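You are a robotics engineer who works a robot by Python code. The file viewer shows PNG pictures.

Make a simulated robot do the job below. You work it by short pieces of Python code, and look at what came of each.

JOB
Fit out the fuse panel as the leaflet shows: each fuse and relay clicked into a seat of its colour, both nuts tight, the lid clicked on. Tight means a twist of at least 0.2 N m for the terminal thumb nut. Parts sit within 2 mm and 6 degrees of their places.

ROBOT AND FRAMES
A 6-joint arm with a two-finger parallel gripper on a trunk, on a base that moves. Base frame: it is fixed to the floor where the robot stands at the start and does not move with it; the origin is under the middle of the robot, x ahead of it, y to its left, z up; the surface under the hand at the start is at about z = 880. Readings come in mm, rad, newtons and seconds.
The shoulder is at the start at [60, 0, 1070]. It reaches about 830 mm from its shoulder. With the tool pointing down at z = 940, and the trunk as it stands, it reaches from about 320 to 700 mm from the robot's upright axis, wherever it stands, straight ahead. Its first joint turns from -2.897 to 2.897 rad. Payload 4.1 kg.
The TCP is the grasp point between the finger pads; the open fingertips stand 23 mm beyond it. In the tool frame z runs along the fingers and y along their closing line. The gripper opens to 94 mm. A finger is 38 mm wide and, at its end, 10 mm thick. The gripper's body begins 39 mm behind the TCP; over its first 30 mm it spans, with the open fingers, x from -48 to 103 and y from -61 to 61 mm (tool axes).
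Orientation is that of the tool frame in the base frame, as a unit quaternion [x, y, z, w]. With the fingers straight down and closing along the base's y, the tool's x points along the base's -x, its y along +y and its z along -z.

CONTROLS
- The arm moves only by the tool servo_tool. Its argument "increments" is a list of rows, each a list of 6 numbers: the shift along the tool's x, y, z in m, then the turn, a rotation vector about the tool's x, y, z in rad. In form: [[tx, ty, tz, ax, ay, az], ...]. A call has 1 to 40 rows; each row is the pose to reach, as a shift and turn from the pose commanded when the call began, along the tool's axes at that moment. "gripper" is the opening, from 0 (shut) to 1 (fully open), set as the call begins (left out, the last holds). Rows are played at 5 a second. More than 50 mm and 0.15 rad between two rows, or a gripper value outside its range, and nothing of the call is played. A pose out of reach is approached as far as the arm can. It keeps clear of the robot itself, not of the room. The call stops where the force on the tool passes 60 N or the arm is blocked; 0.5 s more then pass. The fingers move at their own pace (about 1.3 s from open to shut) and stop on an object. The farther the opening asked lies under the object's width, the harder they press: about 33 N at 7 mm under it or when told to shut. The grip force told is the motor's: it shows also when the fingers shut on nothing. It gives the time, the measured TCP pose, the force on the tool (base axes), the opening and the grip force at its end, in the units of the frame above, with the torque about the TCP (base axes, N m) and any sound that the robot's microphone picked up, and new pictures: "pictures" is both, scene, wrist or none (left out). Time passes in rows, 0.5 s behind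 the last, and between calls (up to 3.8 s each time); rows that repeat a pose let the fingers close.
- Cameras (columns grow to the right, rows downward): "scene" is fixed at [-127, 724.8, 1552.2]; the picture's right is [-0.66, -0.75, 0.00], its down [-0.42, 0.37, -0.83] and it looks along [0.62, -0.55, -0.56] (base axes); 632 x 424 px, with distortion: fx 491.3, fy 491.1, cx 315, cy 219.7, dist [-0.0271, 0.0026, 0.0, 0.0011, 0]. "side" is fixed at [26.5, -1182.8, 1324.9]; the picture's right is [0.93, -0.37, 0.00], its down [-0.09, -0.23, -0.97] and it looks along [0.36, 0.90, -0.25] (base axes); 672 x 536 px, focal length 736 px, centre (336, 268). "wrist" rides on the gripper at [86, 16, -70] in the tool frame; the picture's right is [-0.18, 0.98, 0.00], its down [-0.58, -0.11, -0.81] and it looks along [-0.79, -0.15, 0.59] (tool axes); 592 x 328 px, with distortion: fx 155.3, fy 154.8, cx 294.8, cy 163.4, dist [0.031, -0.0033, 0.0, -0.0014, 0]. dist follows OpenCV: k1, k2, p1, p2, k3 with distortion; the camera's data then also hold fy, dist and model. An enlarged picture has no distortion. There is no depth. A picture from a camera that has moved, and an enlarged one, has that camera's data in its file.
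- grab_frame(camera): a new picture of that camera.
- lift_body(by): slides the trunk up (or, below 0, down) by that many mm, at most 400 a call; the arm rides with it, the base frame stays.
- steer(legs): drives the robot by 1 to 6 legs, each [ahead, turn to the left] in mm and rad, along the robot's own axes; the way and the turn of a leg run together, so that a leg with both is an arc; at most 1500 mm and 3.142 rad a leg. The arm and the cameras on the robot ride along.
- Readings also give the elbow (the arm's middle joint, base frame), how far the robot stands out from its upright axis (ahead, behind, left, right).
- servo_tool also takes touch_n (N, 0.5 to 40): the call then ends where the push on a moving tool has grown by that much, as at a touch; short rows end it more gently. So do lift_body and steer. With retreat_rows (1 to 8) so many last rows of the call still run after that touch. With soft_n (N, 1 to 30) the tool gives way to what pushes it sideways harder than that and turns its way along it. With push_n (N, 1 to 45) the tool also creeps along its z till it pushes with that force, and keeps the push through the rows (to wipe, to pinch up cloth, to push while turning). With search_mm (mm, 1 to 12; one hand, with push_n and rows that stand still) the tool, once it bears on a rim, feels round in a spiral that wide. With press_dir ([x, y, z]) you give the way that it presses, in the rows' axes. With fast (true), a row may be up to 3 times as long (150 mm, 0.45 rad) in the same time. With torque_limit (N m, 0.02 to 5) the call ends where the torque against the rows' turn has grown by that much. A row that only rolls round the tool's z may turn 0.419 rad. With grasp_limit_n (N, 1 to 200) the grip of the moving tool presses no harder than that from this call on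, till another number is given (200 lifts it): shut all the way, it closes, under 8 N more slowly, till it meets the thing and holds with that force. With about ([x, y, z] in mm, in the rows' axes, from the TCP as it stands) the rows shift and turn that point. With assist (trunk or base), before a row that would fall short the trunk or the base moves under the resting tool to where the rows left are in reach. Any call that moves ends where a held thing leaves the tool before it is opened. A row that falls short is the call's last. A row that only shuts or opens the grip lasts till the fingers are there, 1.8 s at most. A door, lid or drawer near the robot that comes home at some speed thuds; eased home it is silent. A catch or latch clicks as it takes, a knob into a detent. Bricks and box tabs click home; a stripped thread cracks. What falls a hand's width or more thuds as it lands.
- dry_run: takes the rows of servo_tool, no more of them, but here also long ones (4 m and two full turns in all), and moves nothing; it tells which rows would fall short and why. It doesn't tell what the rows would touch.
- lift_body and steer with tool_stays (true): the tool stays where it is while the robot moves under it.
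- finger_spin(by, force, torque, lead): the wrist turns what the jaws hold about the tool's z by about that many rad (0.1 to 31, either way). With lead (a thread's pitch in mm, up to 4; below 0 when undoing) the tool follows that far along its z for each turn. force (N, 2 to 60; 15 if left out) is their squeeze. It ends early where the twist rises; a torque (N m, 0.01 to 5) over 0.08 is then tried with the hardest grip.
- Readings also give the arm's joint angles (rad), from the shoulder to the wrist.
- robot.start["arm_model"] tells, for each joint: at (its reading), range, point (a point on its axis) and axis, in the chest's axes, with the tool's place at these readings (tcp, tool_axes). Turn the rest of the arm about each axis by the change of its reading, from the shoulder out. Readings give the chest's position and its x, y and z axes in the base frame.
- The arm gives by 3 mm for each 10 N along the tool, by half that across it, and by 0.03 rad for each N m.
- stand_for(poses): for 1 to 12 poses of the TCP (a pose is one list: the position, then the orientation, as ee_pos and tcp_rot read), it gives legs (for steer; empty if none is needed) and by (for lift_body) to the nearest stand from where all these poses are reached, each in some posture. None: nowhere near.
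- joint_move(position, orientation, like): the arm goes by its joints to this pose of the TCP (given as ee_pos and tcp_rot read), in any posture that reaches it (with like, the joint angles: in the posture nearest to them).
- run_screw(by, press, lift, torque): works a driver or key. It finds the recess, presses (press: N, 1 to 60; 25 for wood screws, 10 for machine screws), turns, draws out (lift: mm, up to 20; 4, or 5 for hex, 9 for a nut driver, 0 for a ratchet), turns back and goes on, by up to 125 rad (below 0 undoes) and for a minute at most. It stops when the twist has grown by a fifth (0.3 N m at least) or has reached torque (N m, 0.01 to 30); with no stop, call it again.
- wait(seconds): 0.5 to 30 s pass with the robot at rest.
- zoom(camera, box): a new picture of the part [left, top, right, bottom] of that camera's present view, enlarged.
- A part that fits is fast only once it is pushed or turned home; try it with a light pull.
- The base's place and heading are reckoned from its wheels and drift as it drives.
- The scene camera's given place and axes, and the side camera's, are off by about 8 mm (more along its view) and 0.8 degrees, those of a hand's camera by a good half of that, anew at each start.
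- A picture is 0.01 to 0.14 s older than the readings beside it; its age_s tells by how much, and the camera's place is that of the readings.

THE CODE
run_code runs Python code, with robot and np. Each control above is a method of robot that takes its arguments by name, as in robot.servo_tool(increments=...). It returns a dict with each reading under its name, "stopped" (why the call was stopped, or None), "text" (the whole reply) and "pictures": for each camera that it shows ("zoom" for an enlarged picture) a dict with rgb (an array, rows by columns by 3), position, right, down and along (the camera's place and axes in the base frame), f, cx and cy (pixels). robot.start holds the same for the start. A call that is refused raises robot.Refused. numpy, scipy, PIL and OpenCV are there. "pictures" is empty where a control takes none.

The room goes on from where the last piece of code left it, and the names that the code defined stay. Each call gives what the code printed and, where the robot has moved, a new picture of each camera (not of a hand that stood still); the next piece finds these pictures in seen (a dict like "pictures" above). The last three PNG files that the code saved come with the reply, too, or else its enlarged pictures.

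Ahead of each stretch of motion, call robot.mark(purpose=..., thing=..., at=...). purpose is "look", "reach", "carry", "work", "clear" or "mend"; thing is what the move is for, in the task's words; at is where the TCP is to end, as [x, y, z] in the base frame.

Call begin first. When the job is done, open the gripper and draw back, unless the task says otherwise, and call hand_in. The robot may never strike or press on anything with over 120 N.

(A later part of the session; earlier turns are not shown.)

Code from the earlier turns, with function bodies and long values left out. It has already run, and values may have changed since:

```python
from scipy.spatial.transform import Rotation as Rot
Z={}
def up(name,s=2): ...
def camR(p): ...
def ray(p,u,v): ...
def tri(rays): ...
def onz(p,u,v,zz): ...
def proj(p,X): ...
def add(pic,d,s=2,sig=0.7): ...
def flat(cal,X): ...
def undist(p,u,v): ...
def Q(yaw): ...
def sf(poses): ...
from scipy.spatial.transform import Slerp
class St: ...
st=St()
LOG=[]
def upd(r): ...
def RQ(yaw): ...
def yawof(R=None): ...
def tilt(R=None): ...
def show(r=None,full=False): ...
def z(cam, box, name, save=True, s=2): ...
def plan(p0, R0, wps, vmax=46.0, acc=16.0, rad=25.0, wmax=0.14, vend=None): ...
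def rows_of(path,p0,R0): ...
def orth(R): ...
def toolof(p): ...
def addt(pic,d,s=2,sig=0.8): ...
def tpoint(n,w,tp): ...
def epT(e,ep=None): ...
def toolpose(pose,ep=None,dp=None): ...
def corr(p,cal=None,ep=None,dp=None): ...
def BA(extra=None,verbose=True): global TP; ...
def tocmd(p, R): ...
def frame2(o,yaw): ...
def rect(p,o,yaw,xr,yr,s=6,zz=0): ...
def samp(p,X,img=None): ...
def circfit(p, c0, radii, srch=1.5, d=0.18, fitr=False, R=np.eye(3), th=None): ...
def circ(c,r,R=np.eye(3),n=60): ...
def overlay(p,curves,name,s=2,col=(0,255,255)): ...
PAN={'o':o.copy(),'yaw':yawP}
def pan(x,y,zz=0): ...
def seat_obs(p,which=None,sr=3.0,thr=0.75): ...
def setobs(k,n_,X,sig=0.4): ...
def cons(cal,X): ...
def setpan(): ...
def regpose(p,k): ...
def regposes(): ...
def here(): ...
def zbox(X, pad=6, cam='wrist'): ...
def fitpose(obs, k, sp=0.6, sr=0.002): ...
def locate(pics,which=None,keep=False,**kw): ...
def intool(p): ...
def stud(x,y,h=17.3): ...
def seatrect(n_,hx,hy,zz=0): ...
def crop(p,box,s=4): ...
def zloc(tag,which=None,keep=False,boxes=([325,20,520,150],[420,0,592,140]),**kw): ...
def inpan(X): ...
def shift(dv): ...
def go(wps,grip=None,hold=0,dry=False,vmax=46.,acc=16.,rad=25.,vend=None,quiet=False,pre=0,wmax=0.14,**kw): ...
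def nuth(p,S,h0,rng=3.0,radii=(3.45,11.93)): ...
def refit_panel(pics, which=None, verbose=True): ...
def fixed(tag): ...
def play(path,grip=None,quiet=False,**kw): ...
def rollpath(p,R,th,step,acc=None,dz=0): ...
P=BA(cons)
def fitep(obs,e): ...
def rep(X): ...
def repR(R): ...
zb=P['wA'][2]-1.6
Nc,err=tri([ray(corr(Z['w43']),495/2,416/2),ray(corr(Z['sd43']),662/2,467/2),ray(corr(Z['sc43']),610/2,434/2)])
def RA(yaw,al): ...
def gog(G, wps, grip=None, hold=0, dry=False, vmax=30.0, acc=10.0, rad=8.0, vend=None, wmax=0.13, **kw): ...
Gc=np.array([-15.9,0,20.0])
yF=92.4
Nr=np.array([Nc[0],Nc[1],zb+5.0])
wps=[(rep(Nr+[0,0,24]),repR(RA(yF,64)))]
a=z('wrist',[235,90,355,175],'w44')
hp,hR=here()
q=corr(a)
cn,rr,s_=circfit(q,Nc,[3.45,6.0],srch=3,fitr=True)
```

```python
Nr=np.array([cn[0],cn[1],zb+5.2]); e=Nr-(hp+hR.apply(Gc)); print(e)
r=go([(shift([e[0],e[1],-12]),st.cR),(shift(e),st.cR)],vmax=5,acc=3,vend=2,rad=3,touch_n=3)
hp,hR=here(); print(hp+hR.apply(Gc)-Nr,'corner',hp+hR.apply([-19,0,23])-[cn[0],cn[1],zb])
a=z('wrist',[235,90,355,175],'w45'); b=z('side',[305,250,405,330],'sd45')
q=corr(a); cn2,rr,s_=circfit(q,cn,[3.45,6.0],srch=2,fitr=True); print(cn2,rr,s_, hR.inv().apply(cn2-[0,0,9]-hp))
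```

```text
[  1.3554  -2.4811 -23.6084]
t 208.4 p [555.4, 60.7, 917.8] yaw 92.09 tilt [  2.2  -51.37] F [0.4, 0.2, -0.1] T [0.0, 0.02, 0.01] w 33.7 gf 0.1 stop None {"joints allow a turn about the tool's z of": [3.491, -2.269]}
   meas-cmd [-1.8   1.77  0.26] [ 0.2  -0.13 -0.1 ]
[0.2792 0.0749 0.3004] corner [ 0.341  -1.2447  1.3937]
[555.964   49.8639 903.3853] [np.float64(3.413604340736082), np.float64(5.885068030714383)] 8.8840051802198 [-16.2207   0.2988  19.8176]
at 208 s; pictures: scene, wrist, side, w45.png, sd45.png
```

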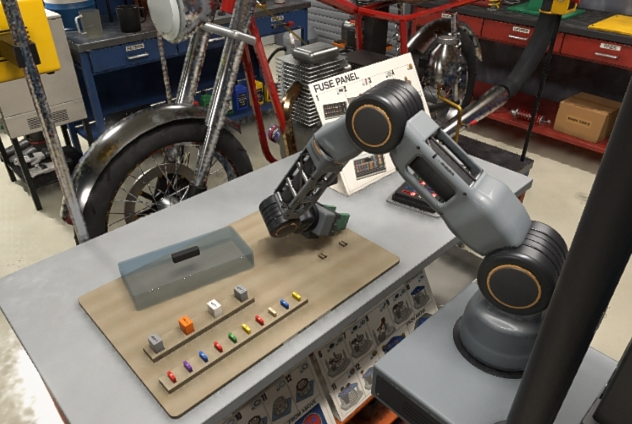

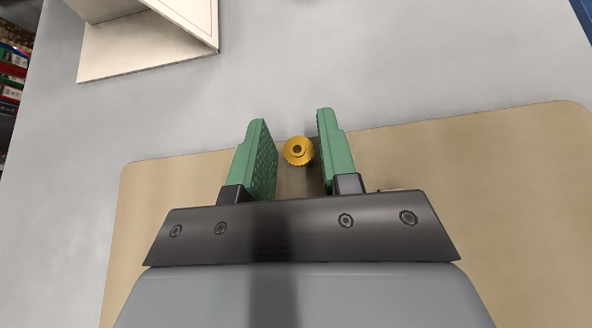

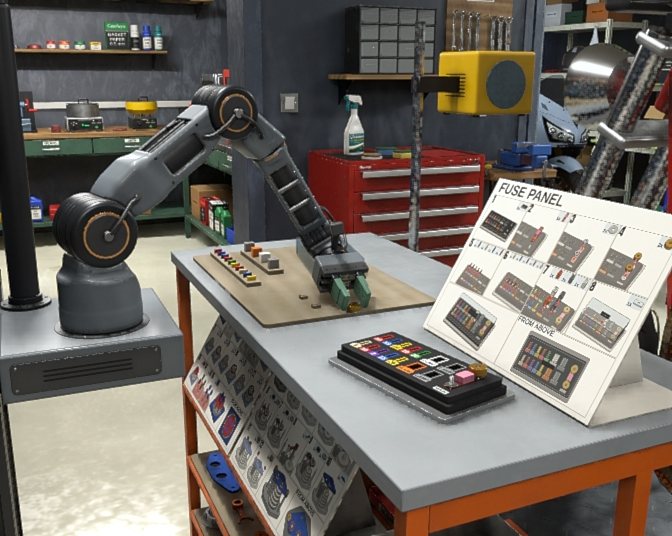

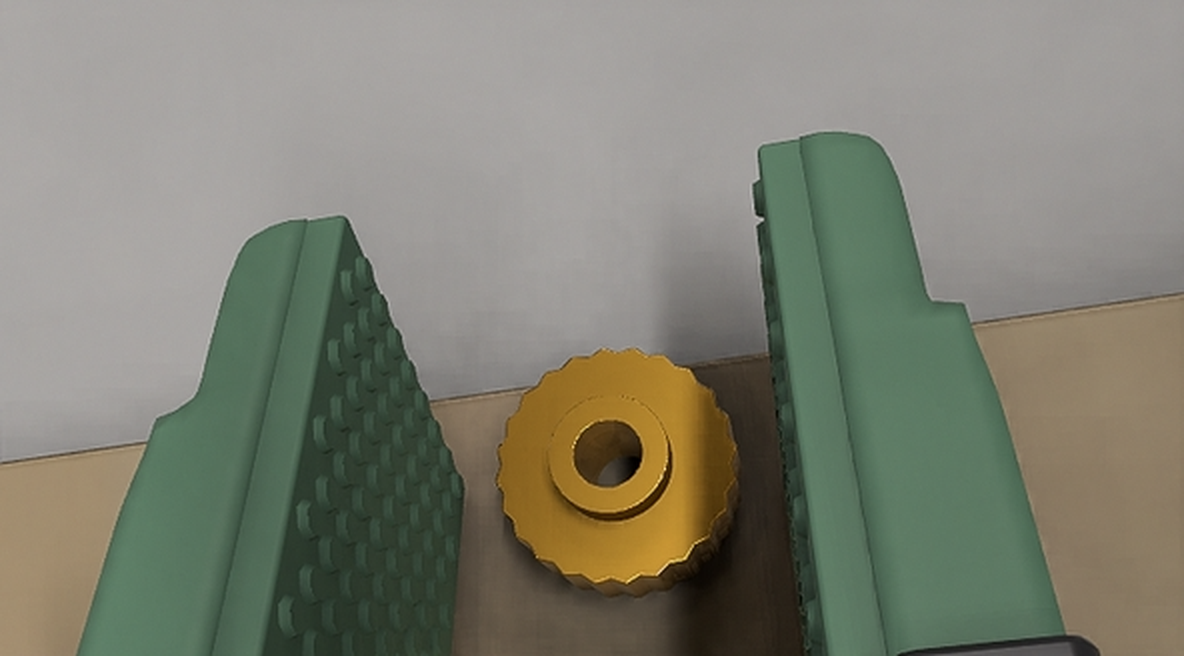

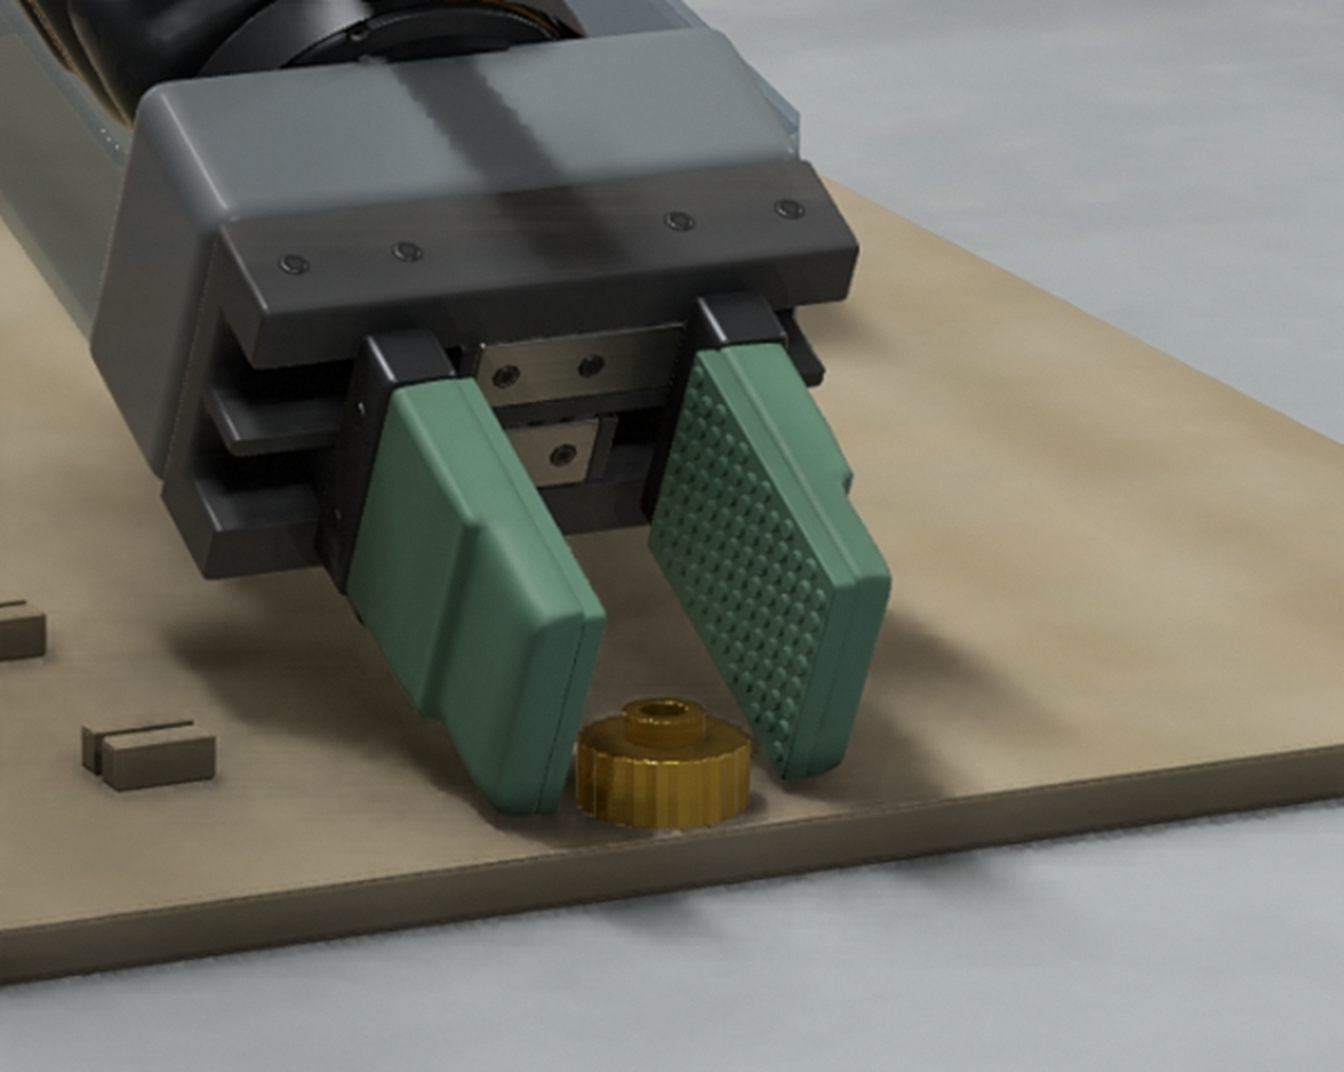

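```python
Gc=np.array([-16.2,0,19.8])
r=go([(st.cp,st.cR)],grip=0,grasp_limit_n=16)
if 21<st.w<26:
    g0=st.cp+st.cR.apply(Gc); S=np.array([556,76,zb])
    wps=[(g0+[0,3,13],st.cR),(rep(S+[0,0,21]),repR(RA(yF,-15.5))),(rep(S+[0,0,16.5]),repR(RA(yF,-15.5)))]
    r=gog(Gc,wps,hold=1,vmax=14,acc=4,rad=3,vend=3,wmax=0.12)
    hp,hR=here(); print(hp+hR.apply(Gc)-S,'corner',hp+hR.apply([19,0,23])-S)
    a=z('wrist',[235,90,355,175],'w46'); c=z('scene',[270,180,375,255],'sc46')
```

```text
t 209.6 p [555.4, 60.9, 918.3] yaw 92.07 tilt [  1.91 -51.41] F [0.2, -1.2, 0.3] T [-0.01, 0.02, -0.01] w 23.8 gf 16.0 stop None {'mean force': [-0.26, 0.04, 0.38], "joints allow a turn about the tool's z of": [3.491, -2.269]}
   meas-cmd [-1.8   1.97  0.76] [ 0.13 -0.01 -0.36]
t 213.3 p [555.2, 56.7, 919.5] yaw 92.22 tilt [-0.54 15.33] F [-0.2, -0.4, -0.1] T [0.01, 0.01, -0.01] w 23.7 gf 15.8 stop None {"joints allow a turn about the tool's z of": [5.061, -0.873]}
   q6 -2.04
[-1.8059  1.4498 16.0979] corner [ -0.5452 -31.594    3.6158]
at 213 s; pictures: scene, wrist, side, w46.png, sc46.png
```

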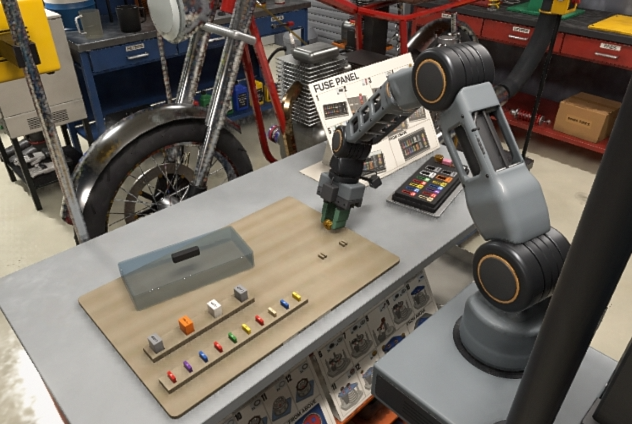

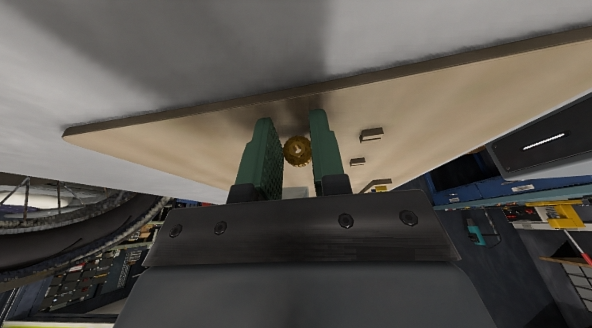

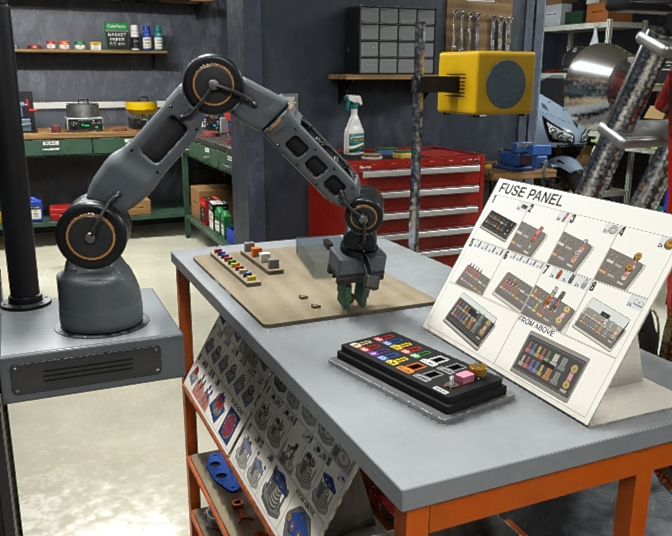

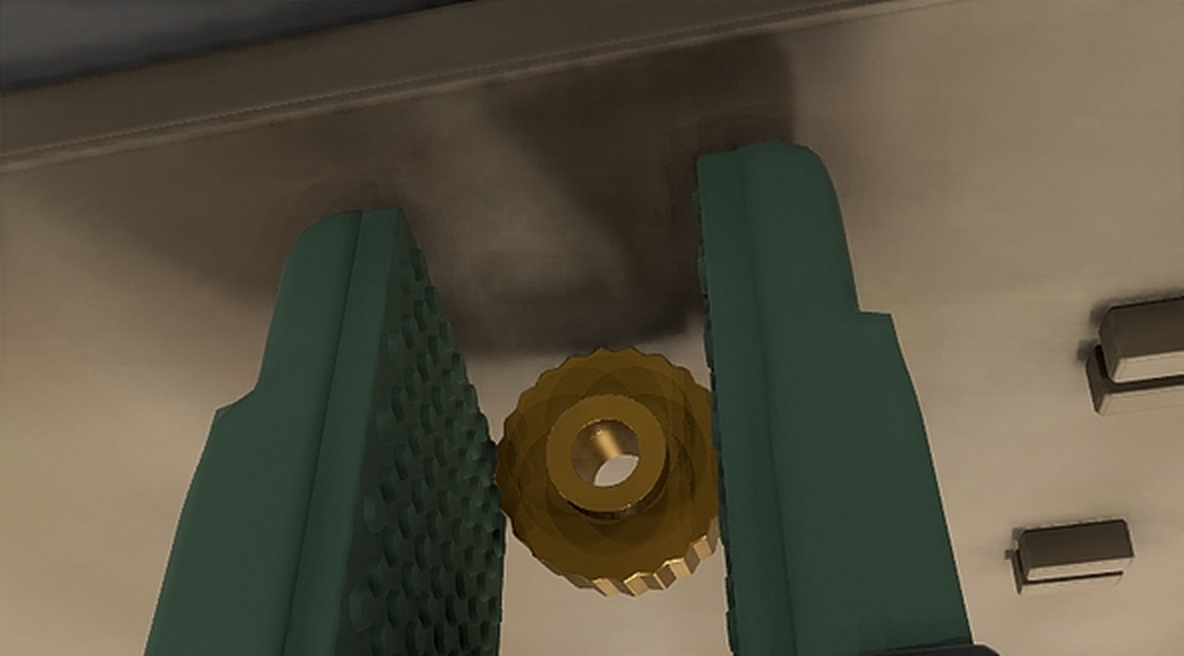

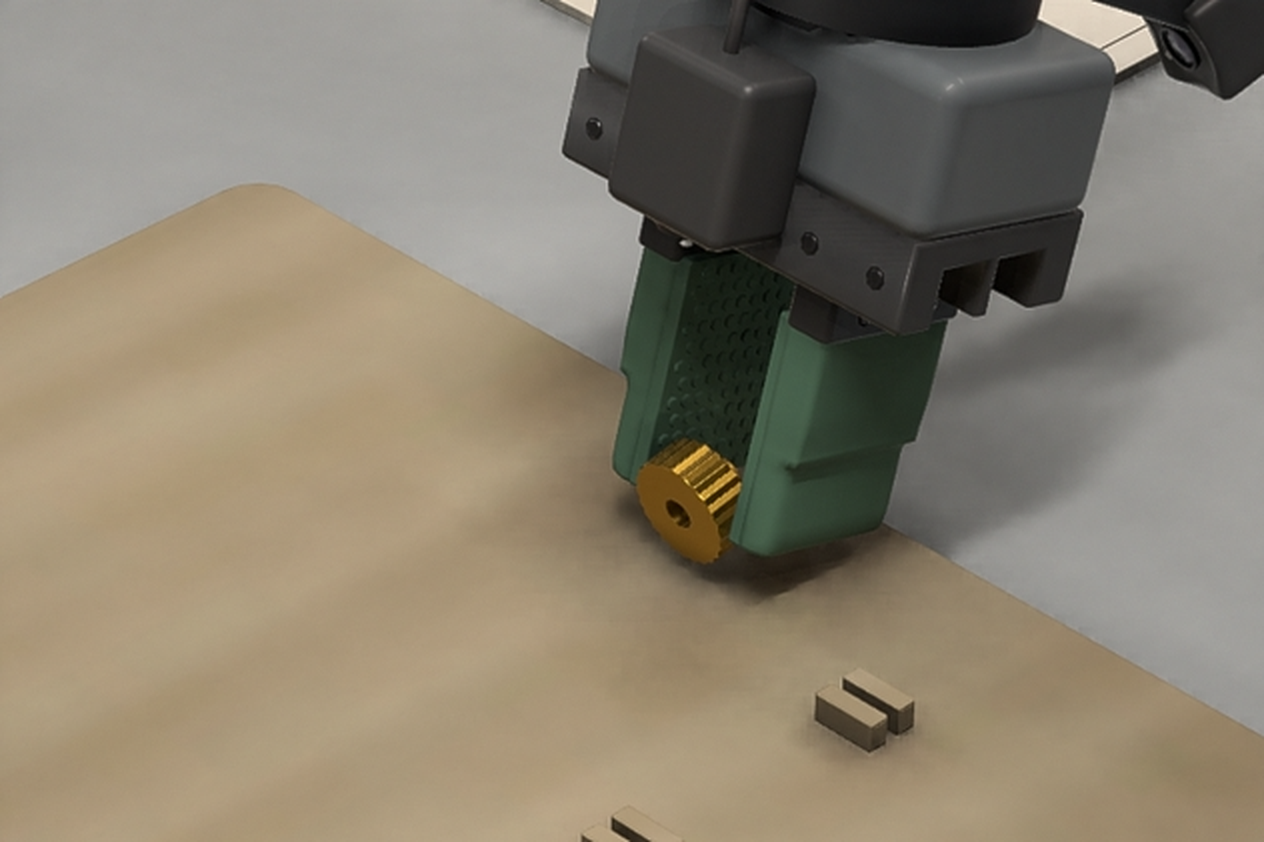

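```python
r=go([(st.cp+[0,0,-3.2],st.cR)],vmax=2,acc=2,touch_n=2.5)
hp,hR=here(); print(hp+hR.apply(Gc)-S,'corner',hp+hR.apply([19,0,23])-S)
r=go([(st.cp,st.cR)],grip=31,hold=2)
a=z('wrist',[235,90,355,175],'w47'); c=z('scene',[290,195,365,245],'sc47'); b=z('side',[305,260,405,340],'sd47')
```

```text
t 214.4 p [555.5, 56.7, 917.8] yaw 92.24 tilt [-0.38 15.33] F [0.2, 0.8, 0.1] T [0.0, -0.04, -0.03] w 23.7 gf 15.8 stop None {"joints allow a turn about the tool's z of": [5.061, -0.873]}
   meas-cmd [-1.31  1.05  0.66] [ 0.03 -0.21 -0.3 ]
[-1.2243  2.1565 14.0432] corner [  0.0642 -30.8982   1.593 ]
t 216.3 p [555.6, 56.9, 917.3] yaw 92.24 tilt [-0.37 15.18] F [0.8, 0.6, -0.1] T [0.02, 0.01, 0.0] w 35.9 gf 0.1 stop None {'mean force': [0.04, -0.1, -0.07], "joints allow a turn about the tool's z of": [5.061, -0.873]}
   meas-cmd [-1.21  1.25  0.16] [-0.13 -0.22 -0.3 ]
at 216 s; pictures: scene, wrist, side, w47.png, sc47.png, sd47.png
```

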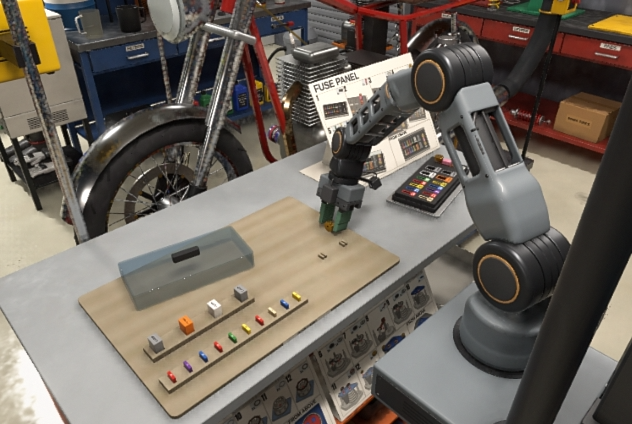

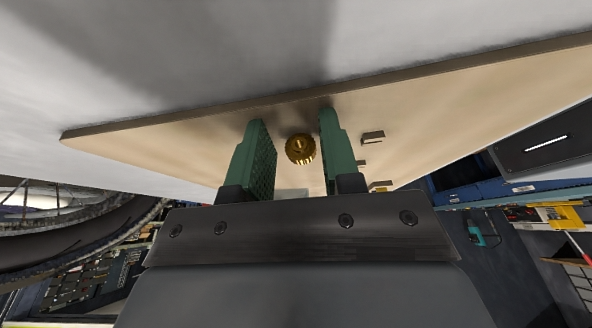

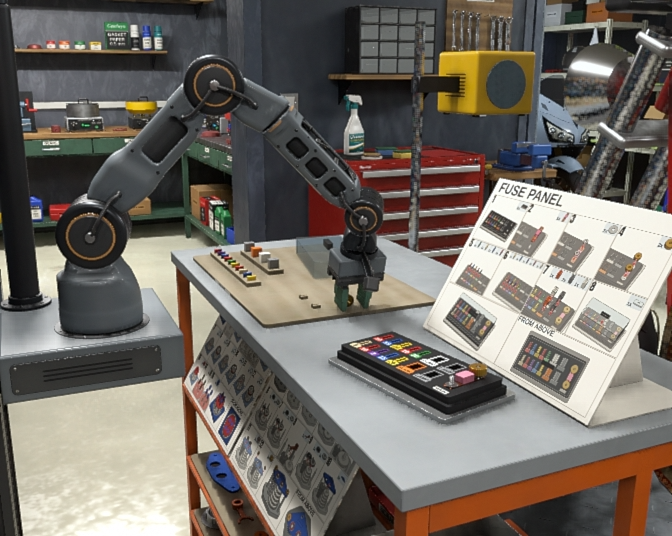

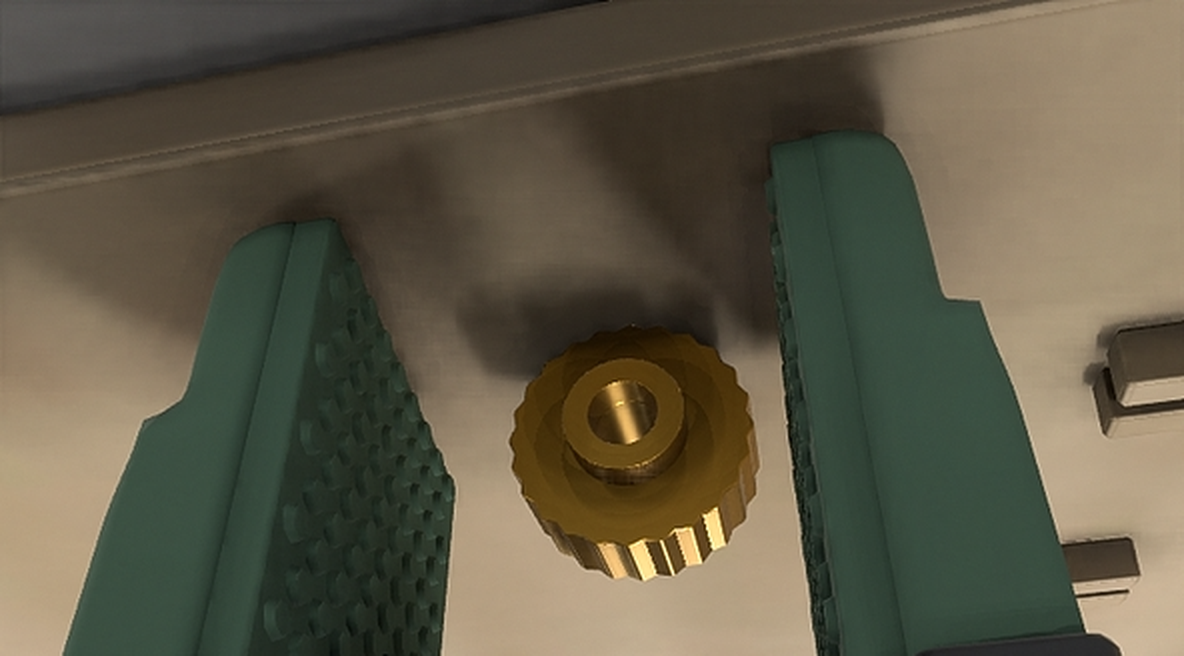

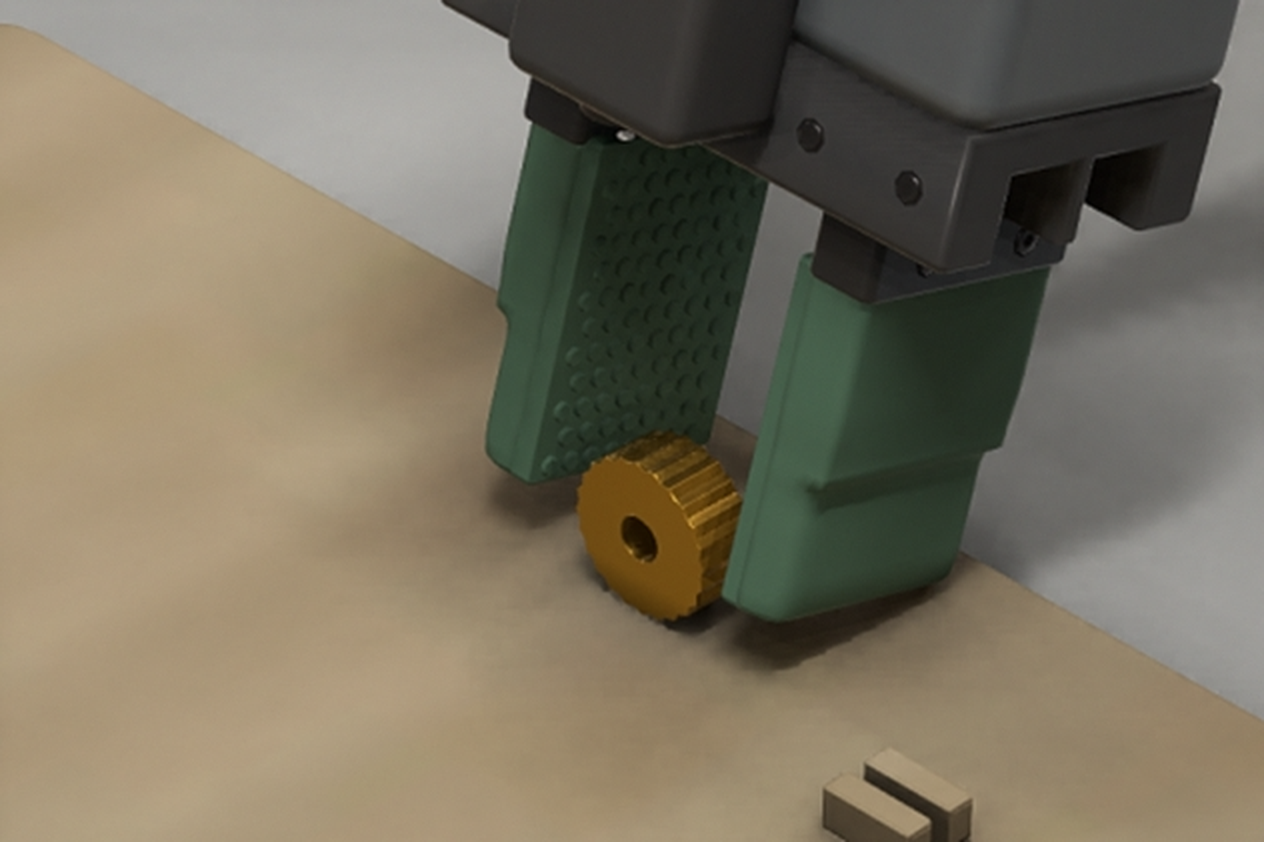

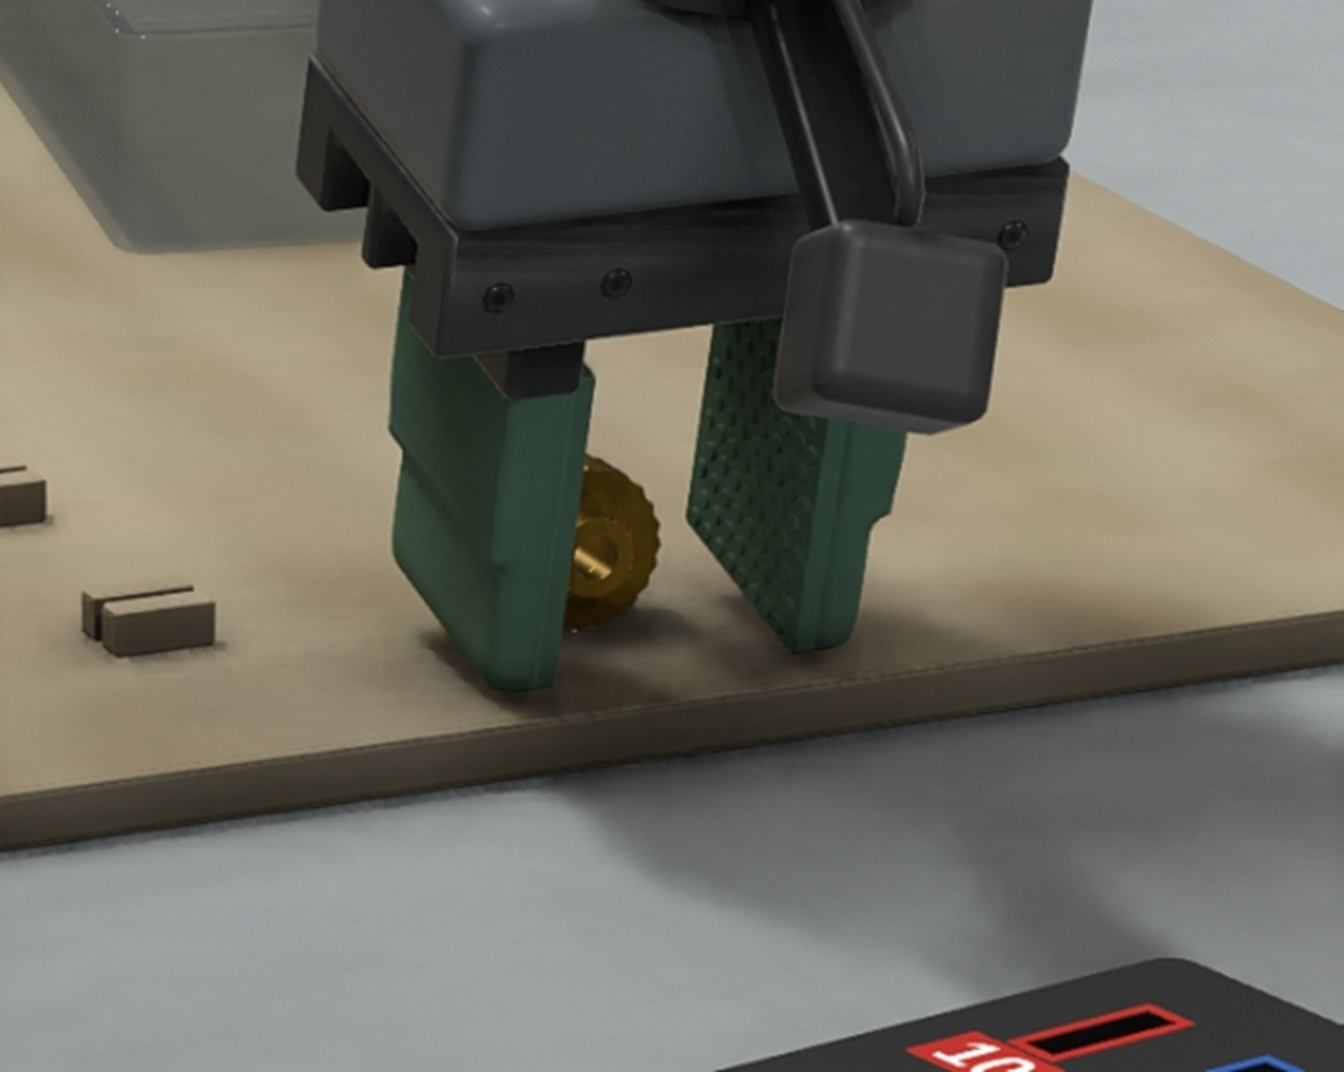

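```python
print([(L['time_s'],L['grip_width']) for L in LOG])
cc,err=tri([ray(corr(Z['w47']),622/2,412/2),ray(corr(Z['sd47']),596/2,557/2)]); print(cc-[0,0,zb],err)
cf=onz(corr(Z['sc47']),639/2,538/2,zb+12); print(cf-[0,0,zb],np.linalg.norm(cc-cf), onz(corr(Z['w47']),622/2,412/2,zb+12))
hp,hR=here(); print(hp+hR.apply(Gc)-[0,0,zb]); print(LOG[-1]['text'])
```

```text
[(0.0, 94.3), (1.3, 94.3), (4.0, 32.1), (5.1, 32.1), (6.5, 15.7), (9.0, 0.0), (11.1, 46.0), (12.7, 46.0), (14.1, 33.9), (15.3, 15.8), (19.4, 15.8), (19.9, 15.8), (21.5, 15.8), (22.3, 26.7), (26.1, 26.6), (27.3, 27.0), (29.7, 17.0), (34.2, 16.9), (35.1, 16.9), (36.6, 16.9), (37.3, 27.1), (42.6, 27.1), (44.3, 27.2), (46.1, 17.2), (52.6, 17.2), (54.2, 17.2), (55.0, 24.1), (59.3, 38.3), (60.7, 32.1), (61.8, 24.0), (66.9, 24.0), (68.9, 24.0), (70.9, 24.0), (89.3, 38.2), (153.9, 58.4), (157.3, 32.3), (157.9, 32.3), (159.1, 23.8), (166.1, 23.8), (172.2, 23.3), (173.0, 31.3), (176.5, 31.3), (177.5, 23.7), (179.4, 23.7), (180.9, 23.5), (181.9, 23.6), (182.6, 37.7), (185.6, 37.7), (192.7, 37.7), (196.4, 35.7), (197.7, 31.5), (198.9, 23.8), (202.8, 7.7), (206.7, 33.7), (208.4, 33.7), (209.6, 23.8), (213.3, 23.7), (214.4, 23.7), (216.3, 35.9)]
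[553.1281  67.4451  11.832 ] [np.float64(0.030762230460186897), np.float64(0.030762230460256227)]
[552.6919  79.2663  12.    ] 11.830400850297856 [553.0892  67.1937 901.0927]
[554.8753  78.2814  13.5526]
time_s: 216.3
ee_pos: [555.6, 56.9, 917.3]
tcp_rot: [0.714, -0.687, -0.095, -0.094]
wrist_force: [0.8, 0.6, -0.1]
mean force: [0.04, -0.1, -0.07]
torque: [0.02, 0.01, 0.0]
grip_width: 35.9
gripper_force: 0.1
joint angles: [0.215, 0.602, 0.0, 1.78, 0.354, 0.85, -2.04]
elbow: [303.8, 57.9, 1303.9]
joints allow a turn about the tool's z of: [5.061, -0.873]
trunk travel left (down, up): [-500.0, 90.0]
robot x, y, heading: [42.4, 95.7, 0.031]
stands out: [570.0, 259.0, 276.0, 268.0]
chest position: [41.0, 94.0, 1069.0]
chest axes: [[0.9995, 0.0311, 0.0], [-0.0311, 0.9995, 0.0], [0.0, 0.0, 1.0]]
at 216 s; pictures: none, as the robot has not moved
```

```python
Gc=np.array([-15.0,0,19.0]); Nr=np.array([552.9,76.0,zb+12])
g0=st.cp+st.cR.apply(Gc); bias=(hp+hR.apply(Gc))-g0; print(bias)
wps=[(g0+[-1,0,3],repR(RA(yF,-8))),(Nr-bias+[0,0,2],repR(RA(yF,68)))]
r=gog(Gc,wps,grip=36,hold=1,vmax=14,acc=4,rad=3,vend=3,wmax=0.125)
hp,hR=here(); print(hp+hR.apply(Gc)-Nr)
a=z('wrist',[235,90,355,175],'w48'); b=z('side',[305,250,405,330],'sd48')
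```

```text
[-1.0398  1.75    0.2561]
t 219.9 p [553.1, 86.9, 923.1] yaw 91.76 tilt [  2.2  -52.98] F [-0.1, 0.0, -1.0] T [0.02, 0.02, -0.02] w 35.8 gf 0.1 stop None {"joints allow a turn about the tool's z of": [3.491, -2.443]}
   q6 -0.56
[ 0.3495 -0.8544  0.9671]
at 220 s; pictures: scene, wrist, side, w48.png, sd48.png
```

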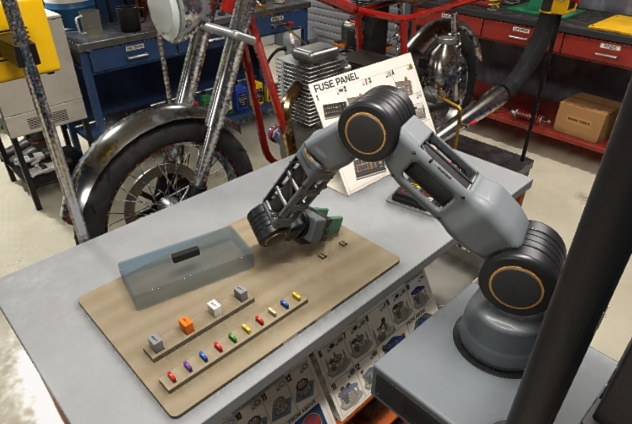

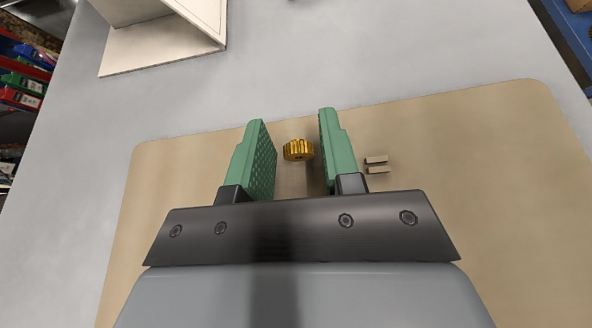

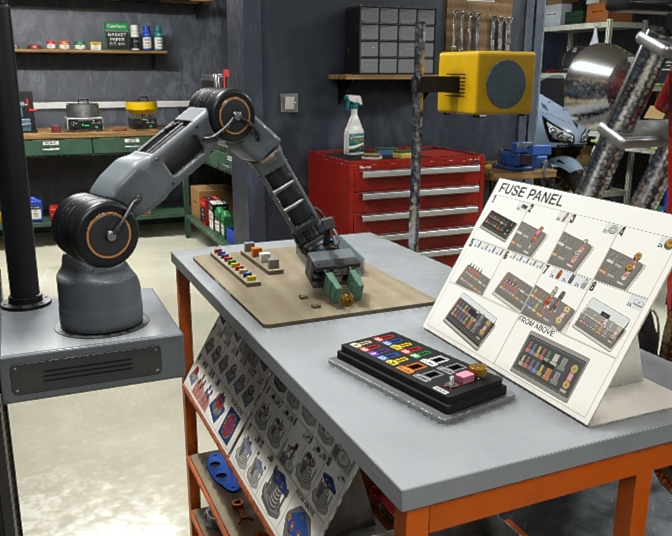

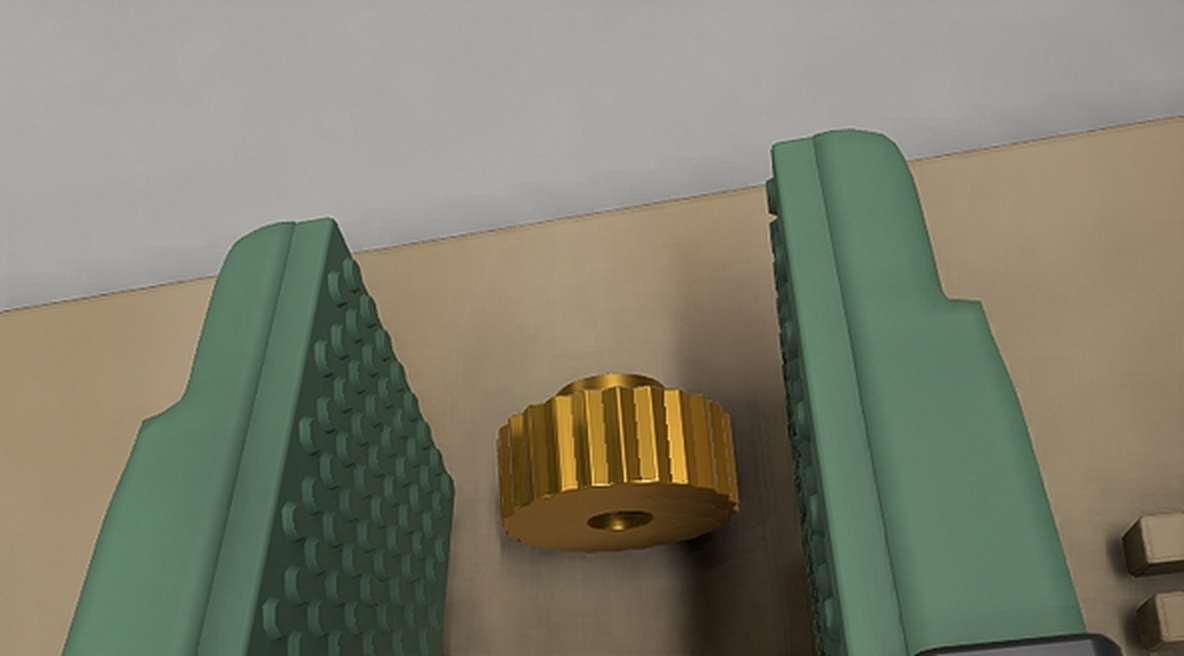

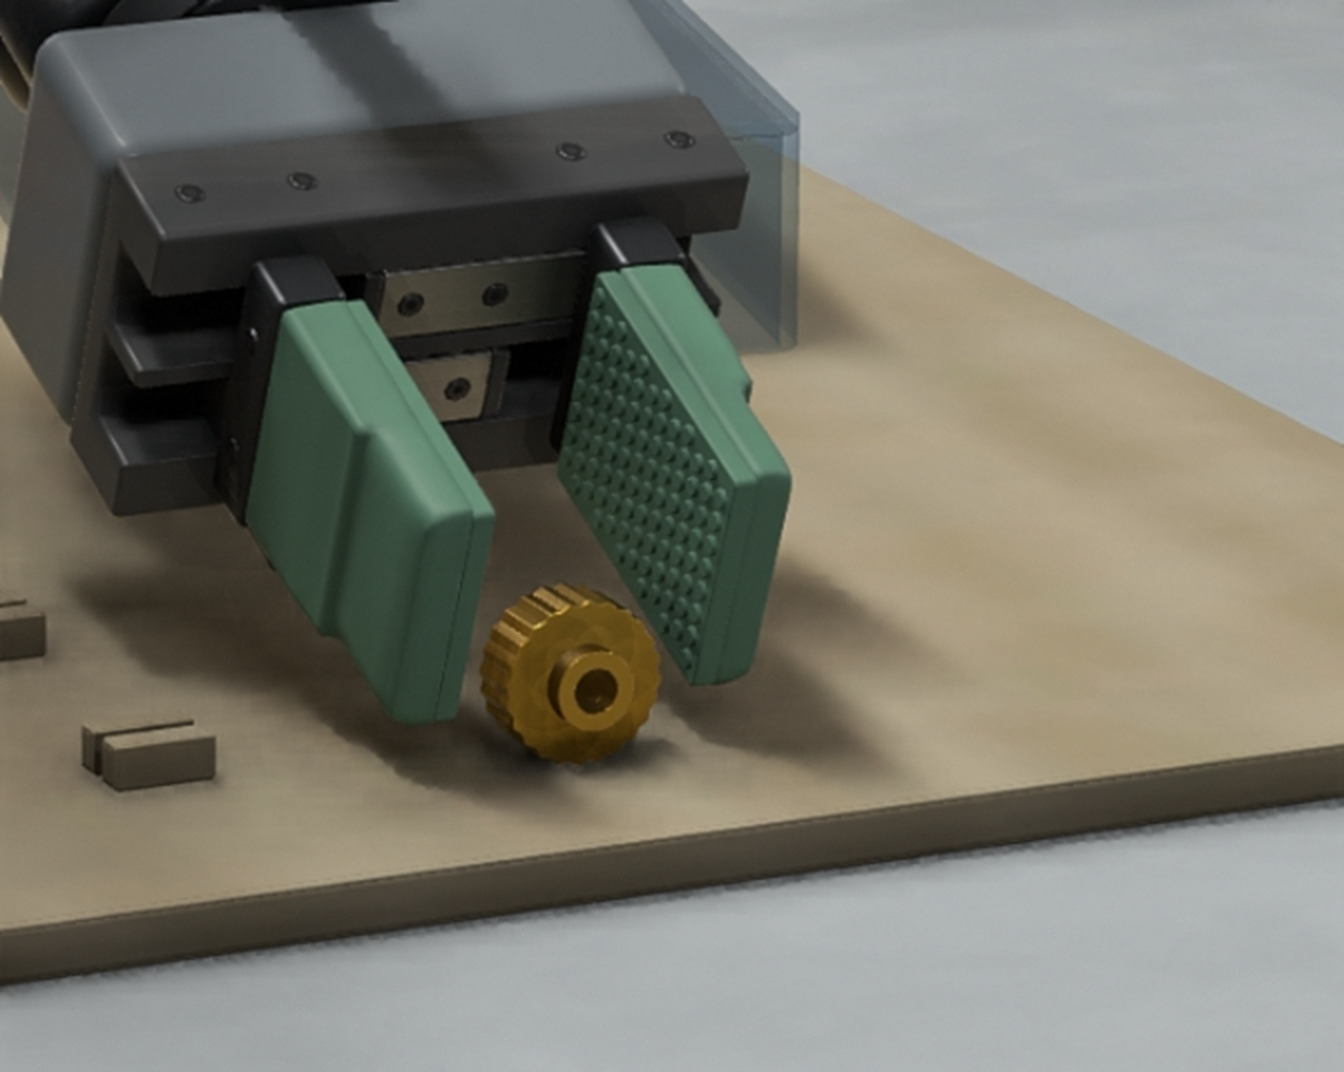

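```python
cf=onz(corr(Z['w48']),620/2,520/2,zb+12); Nr=cf+[0.2,-5,0]; print(Nr, hR.inv().apply(Nr-hp))
r=go([(st.cp+[0,0,-1.3],st.cR)],grip=0,grasp_limit_n=16,hold=4)
hp,hR=here(); Gc=hR.inv().apply(Nr-hp); Gc[1]=0; print(Gc)
if 21<st.w<26:
    g0=st.cp+st.cR.apply(Gc); S=np.array([g0[0],g0[1]+4,zb])
    wps=[(g0+[0,0,6],st.cR),(rep(S+[0,0,17]),repR(RA(yF,-8))),(rep(S+[0,0,13]),repR(RA(yF,-8)))]
    r=gog(Gc,wps,hold=1,vmax=14,acc=4,rad=2,vend=3,wmax=0.125)
    hp,hR=here(); print(hp+hR.apply(Gc)-S,'corner',hp+hR.apply([19,0,23])-S)
    a=z('wrist',[235,90,355,175],'w49'); c=z('scene',[290,195,365,245],'sc49')
```

```text
[553.4726  74.7513 901.0927] [-15.7431  -0.2044  19.7393]
t 221.0 p [552.1, 88.3, 922.0] yaw 91.82 tilt [  2.32 -53.02] F [0.3, -1.0, 1.2] T [-0.05, 0.0, -0.01] w 24.1 gf 15.8 stop None {'mean force': [-0.15, -0.49, 0.64], "joints allow a turn about the tool's z of": [3.491, -2.443]}
   meas-cmd [-1.32  2.06 -0.56] [ 0.15 -0.23 -0.07]
[-14.8181   0.      19.9931]
t 224.5 p [554.8, 61.7, 919.5] yaw 92.44 tilt [-0.25  8.  ] F [0.5, 0.0, 0.2] T [-0.02, 0.02, 0.0] w 24.1 gf 16.5 stop None {"joints allow a turn about the tool's z of": [4.887, -1.047]}
   q6 -1.878
[-0.7538  1.1229 12.9812] corner [  0.6009 -31.9159   5.2803]
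at 225 s; pictures: scene, wrist, side, w49.png, sc49.png
```

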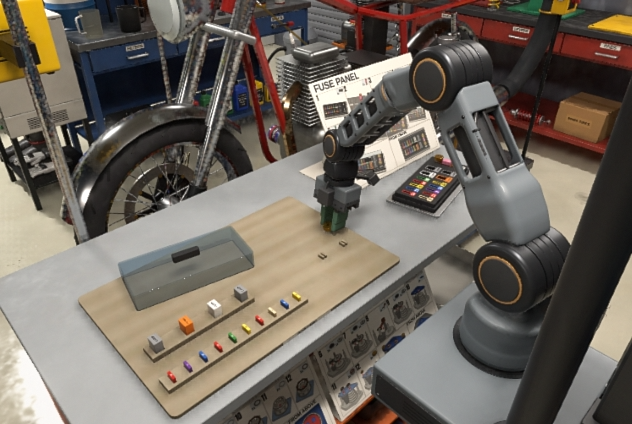

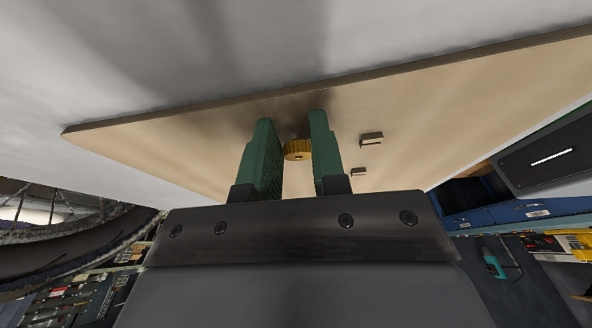

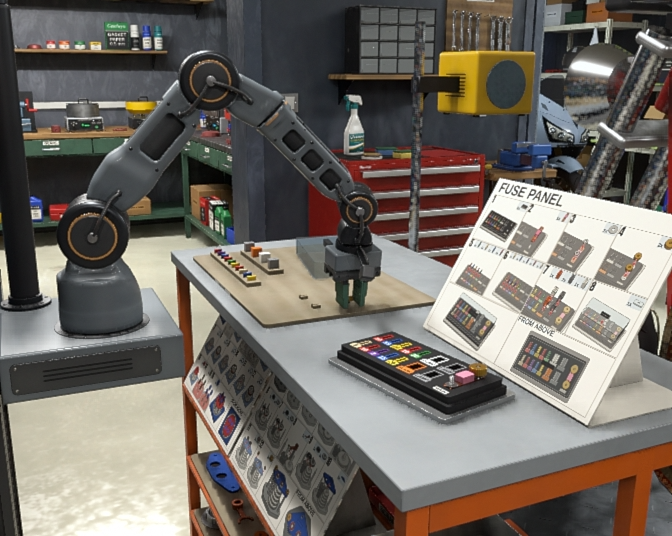

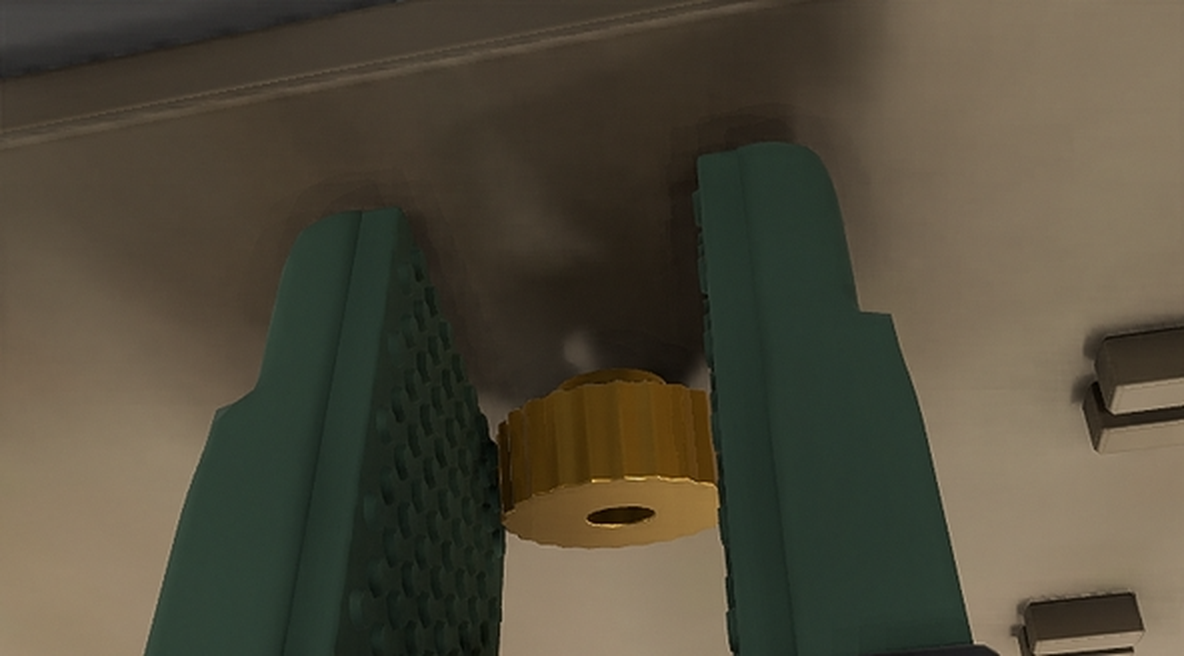

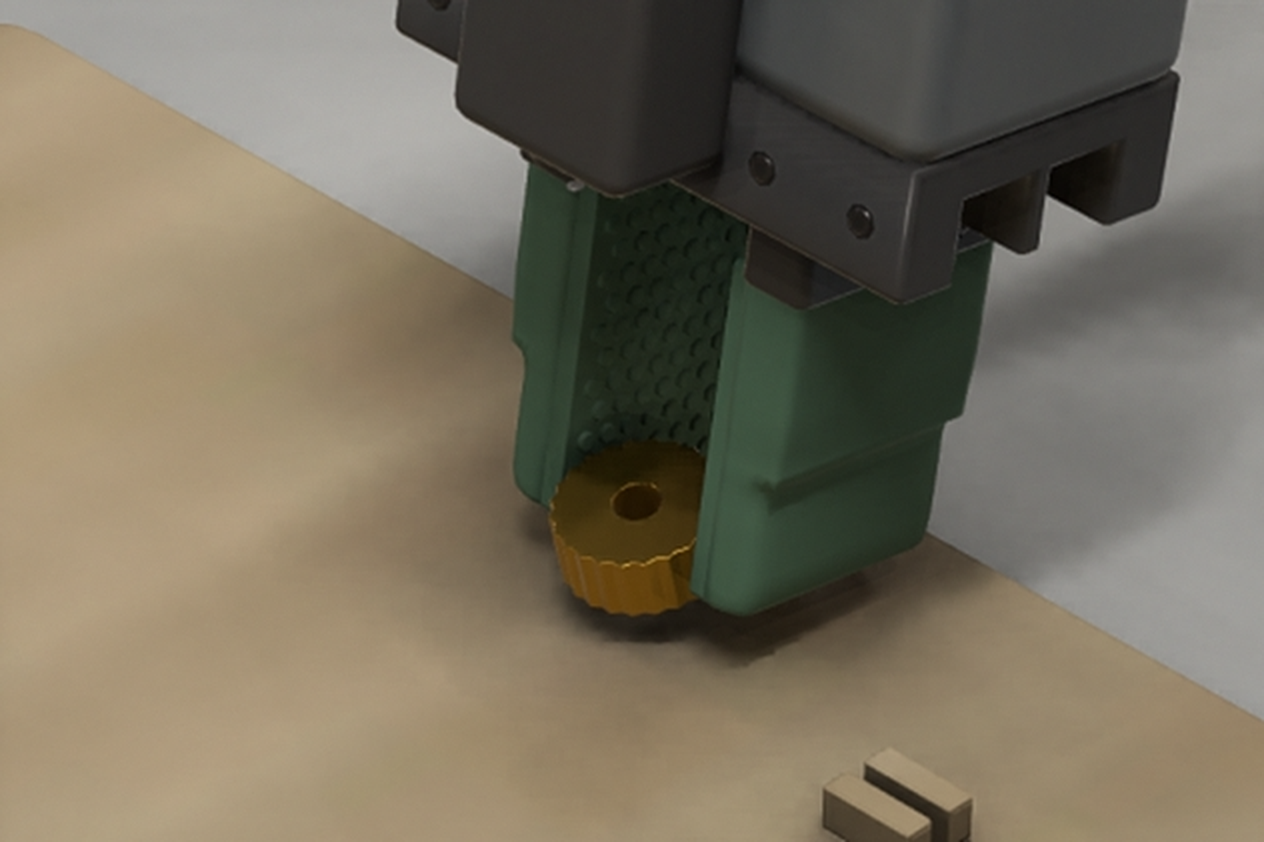

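```python
r=go([(st.cp+[0,0,-3.2],st.cR)],vmax=2,acc=2,touch_n=2.5,quiet=True)
hp,hR=here(); g=hp+hR.apply(Gc); print(g-S)
r=go([(st.cp,st.cR)],grip=36)
Rw=RQ(PAN['yaw']); Nt=np.array([g[0],g[1]-2.2,zb+14])
g0=st.cp+st.cR.apply(Gc); bias=g-g0
G1=np.array([0,0,15.3])
path=[]; A0=st.cR; Gs=[Gc+(G1+[0,0,2]-Gc)*t for t in np.linspace(0,1,13)[1:]]
sl=Slerp([0,1],Rot.concatenate([A0,repR(Rw)]))
for t in (1-np.cos(np.linspace(0,np.pi,17)[1:]))/2:
    Rr=sl(t); Gt=Gc+(G1-Gc)*t; gt=g0+(Nt-bias+[0,0,2.0]-g0)*t+[0,0,2*np.sin(np.pi*t)]; path.append((gt-Rr.apply(Gt),Rr))
r=play(path)
a=z('wrist',[235,80,355,166],'w50'); hp,hR=here()
q=corr(a); cn,rr,s_=circfit(q,Nt+[0,0,0.1],[3.45,11.93],srch=4,fitr=True); print(cn,rr,s_,hR.inv().apply(cn-hp),tilt(hR)); overlay(q,[circ(cn,r_) for r_ in rr],'w50')
c=z('scene',[100,200,380,380],'sc50')
```

```text
[-1.7598  2.8296  9.8723]
t 226.2 p [553.9, 62.0, 916.3] yaw 92.37 tilt [-0.16  7.92] F [-0.1, 0.1, -0.3] T [0.04, -0.01, -0.01] w 35.8 gf 0.0 stop None {'mean force': [-0.09, -0.1, 0.25], "joints allow a turn about the tool's z of": [4.887, -1.047]}
   meas-cmd [-0.74  1.65 -0.33] [-0.05 -0.16 -0.13]
t 229.7 p [552.0, 76.0, 919.9] yaw 14.36 tilt [0.11 0.01] F [0.0, -0.2, -0.6] T [0.02, 0.0, -0.03] w 35.8 gf 0.0 stop None {"joints allow a turn about the tool's z of": [3.316, -2.618]}
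   q6 -0.293
[550.7331  77.1404 903.1927] [np.float64(3.474920777777239), np.float64(11.849392386577579)] 9.222378523411678 [ 0.9696  1.1425 16.5986] [0.1947 0.0512]
at 230 s; pictures: scene, wrist, side, w50.png, sc50.png
```

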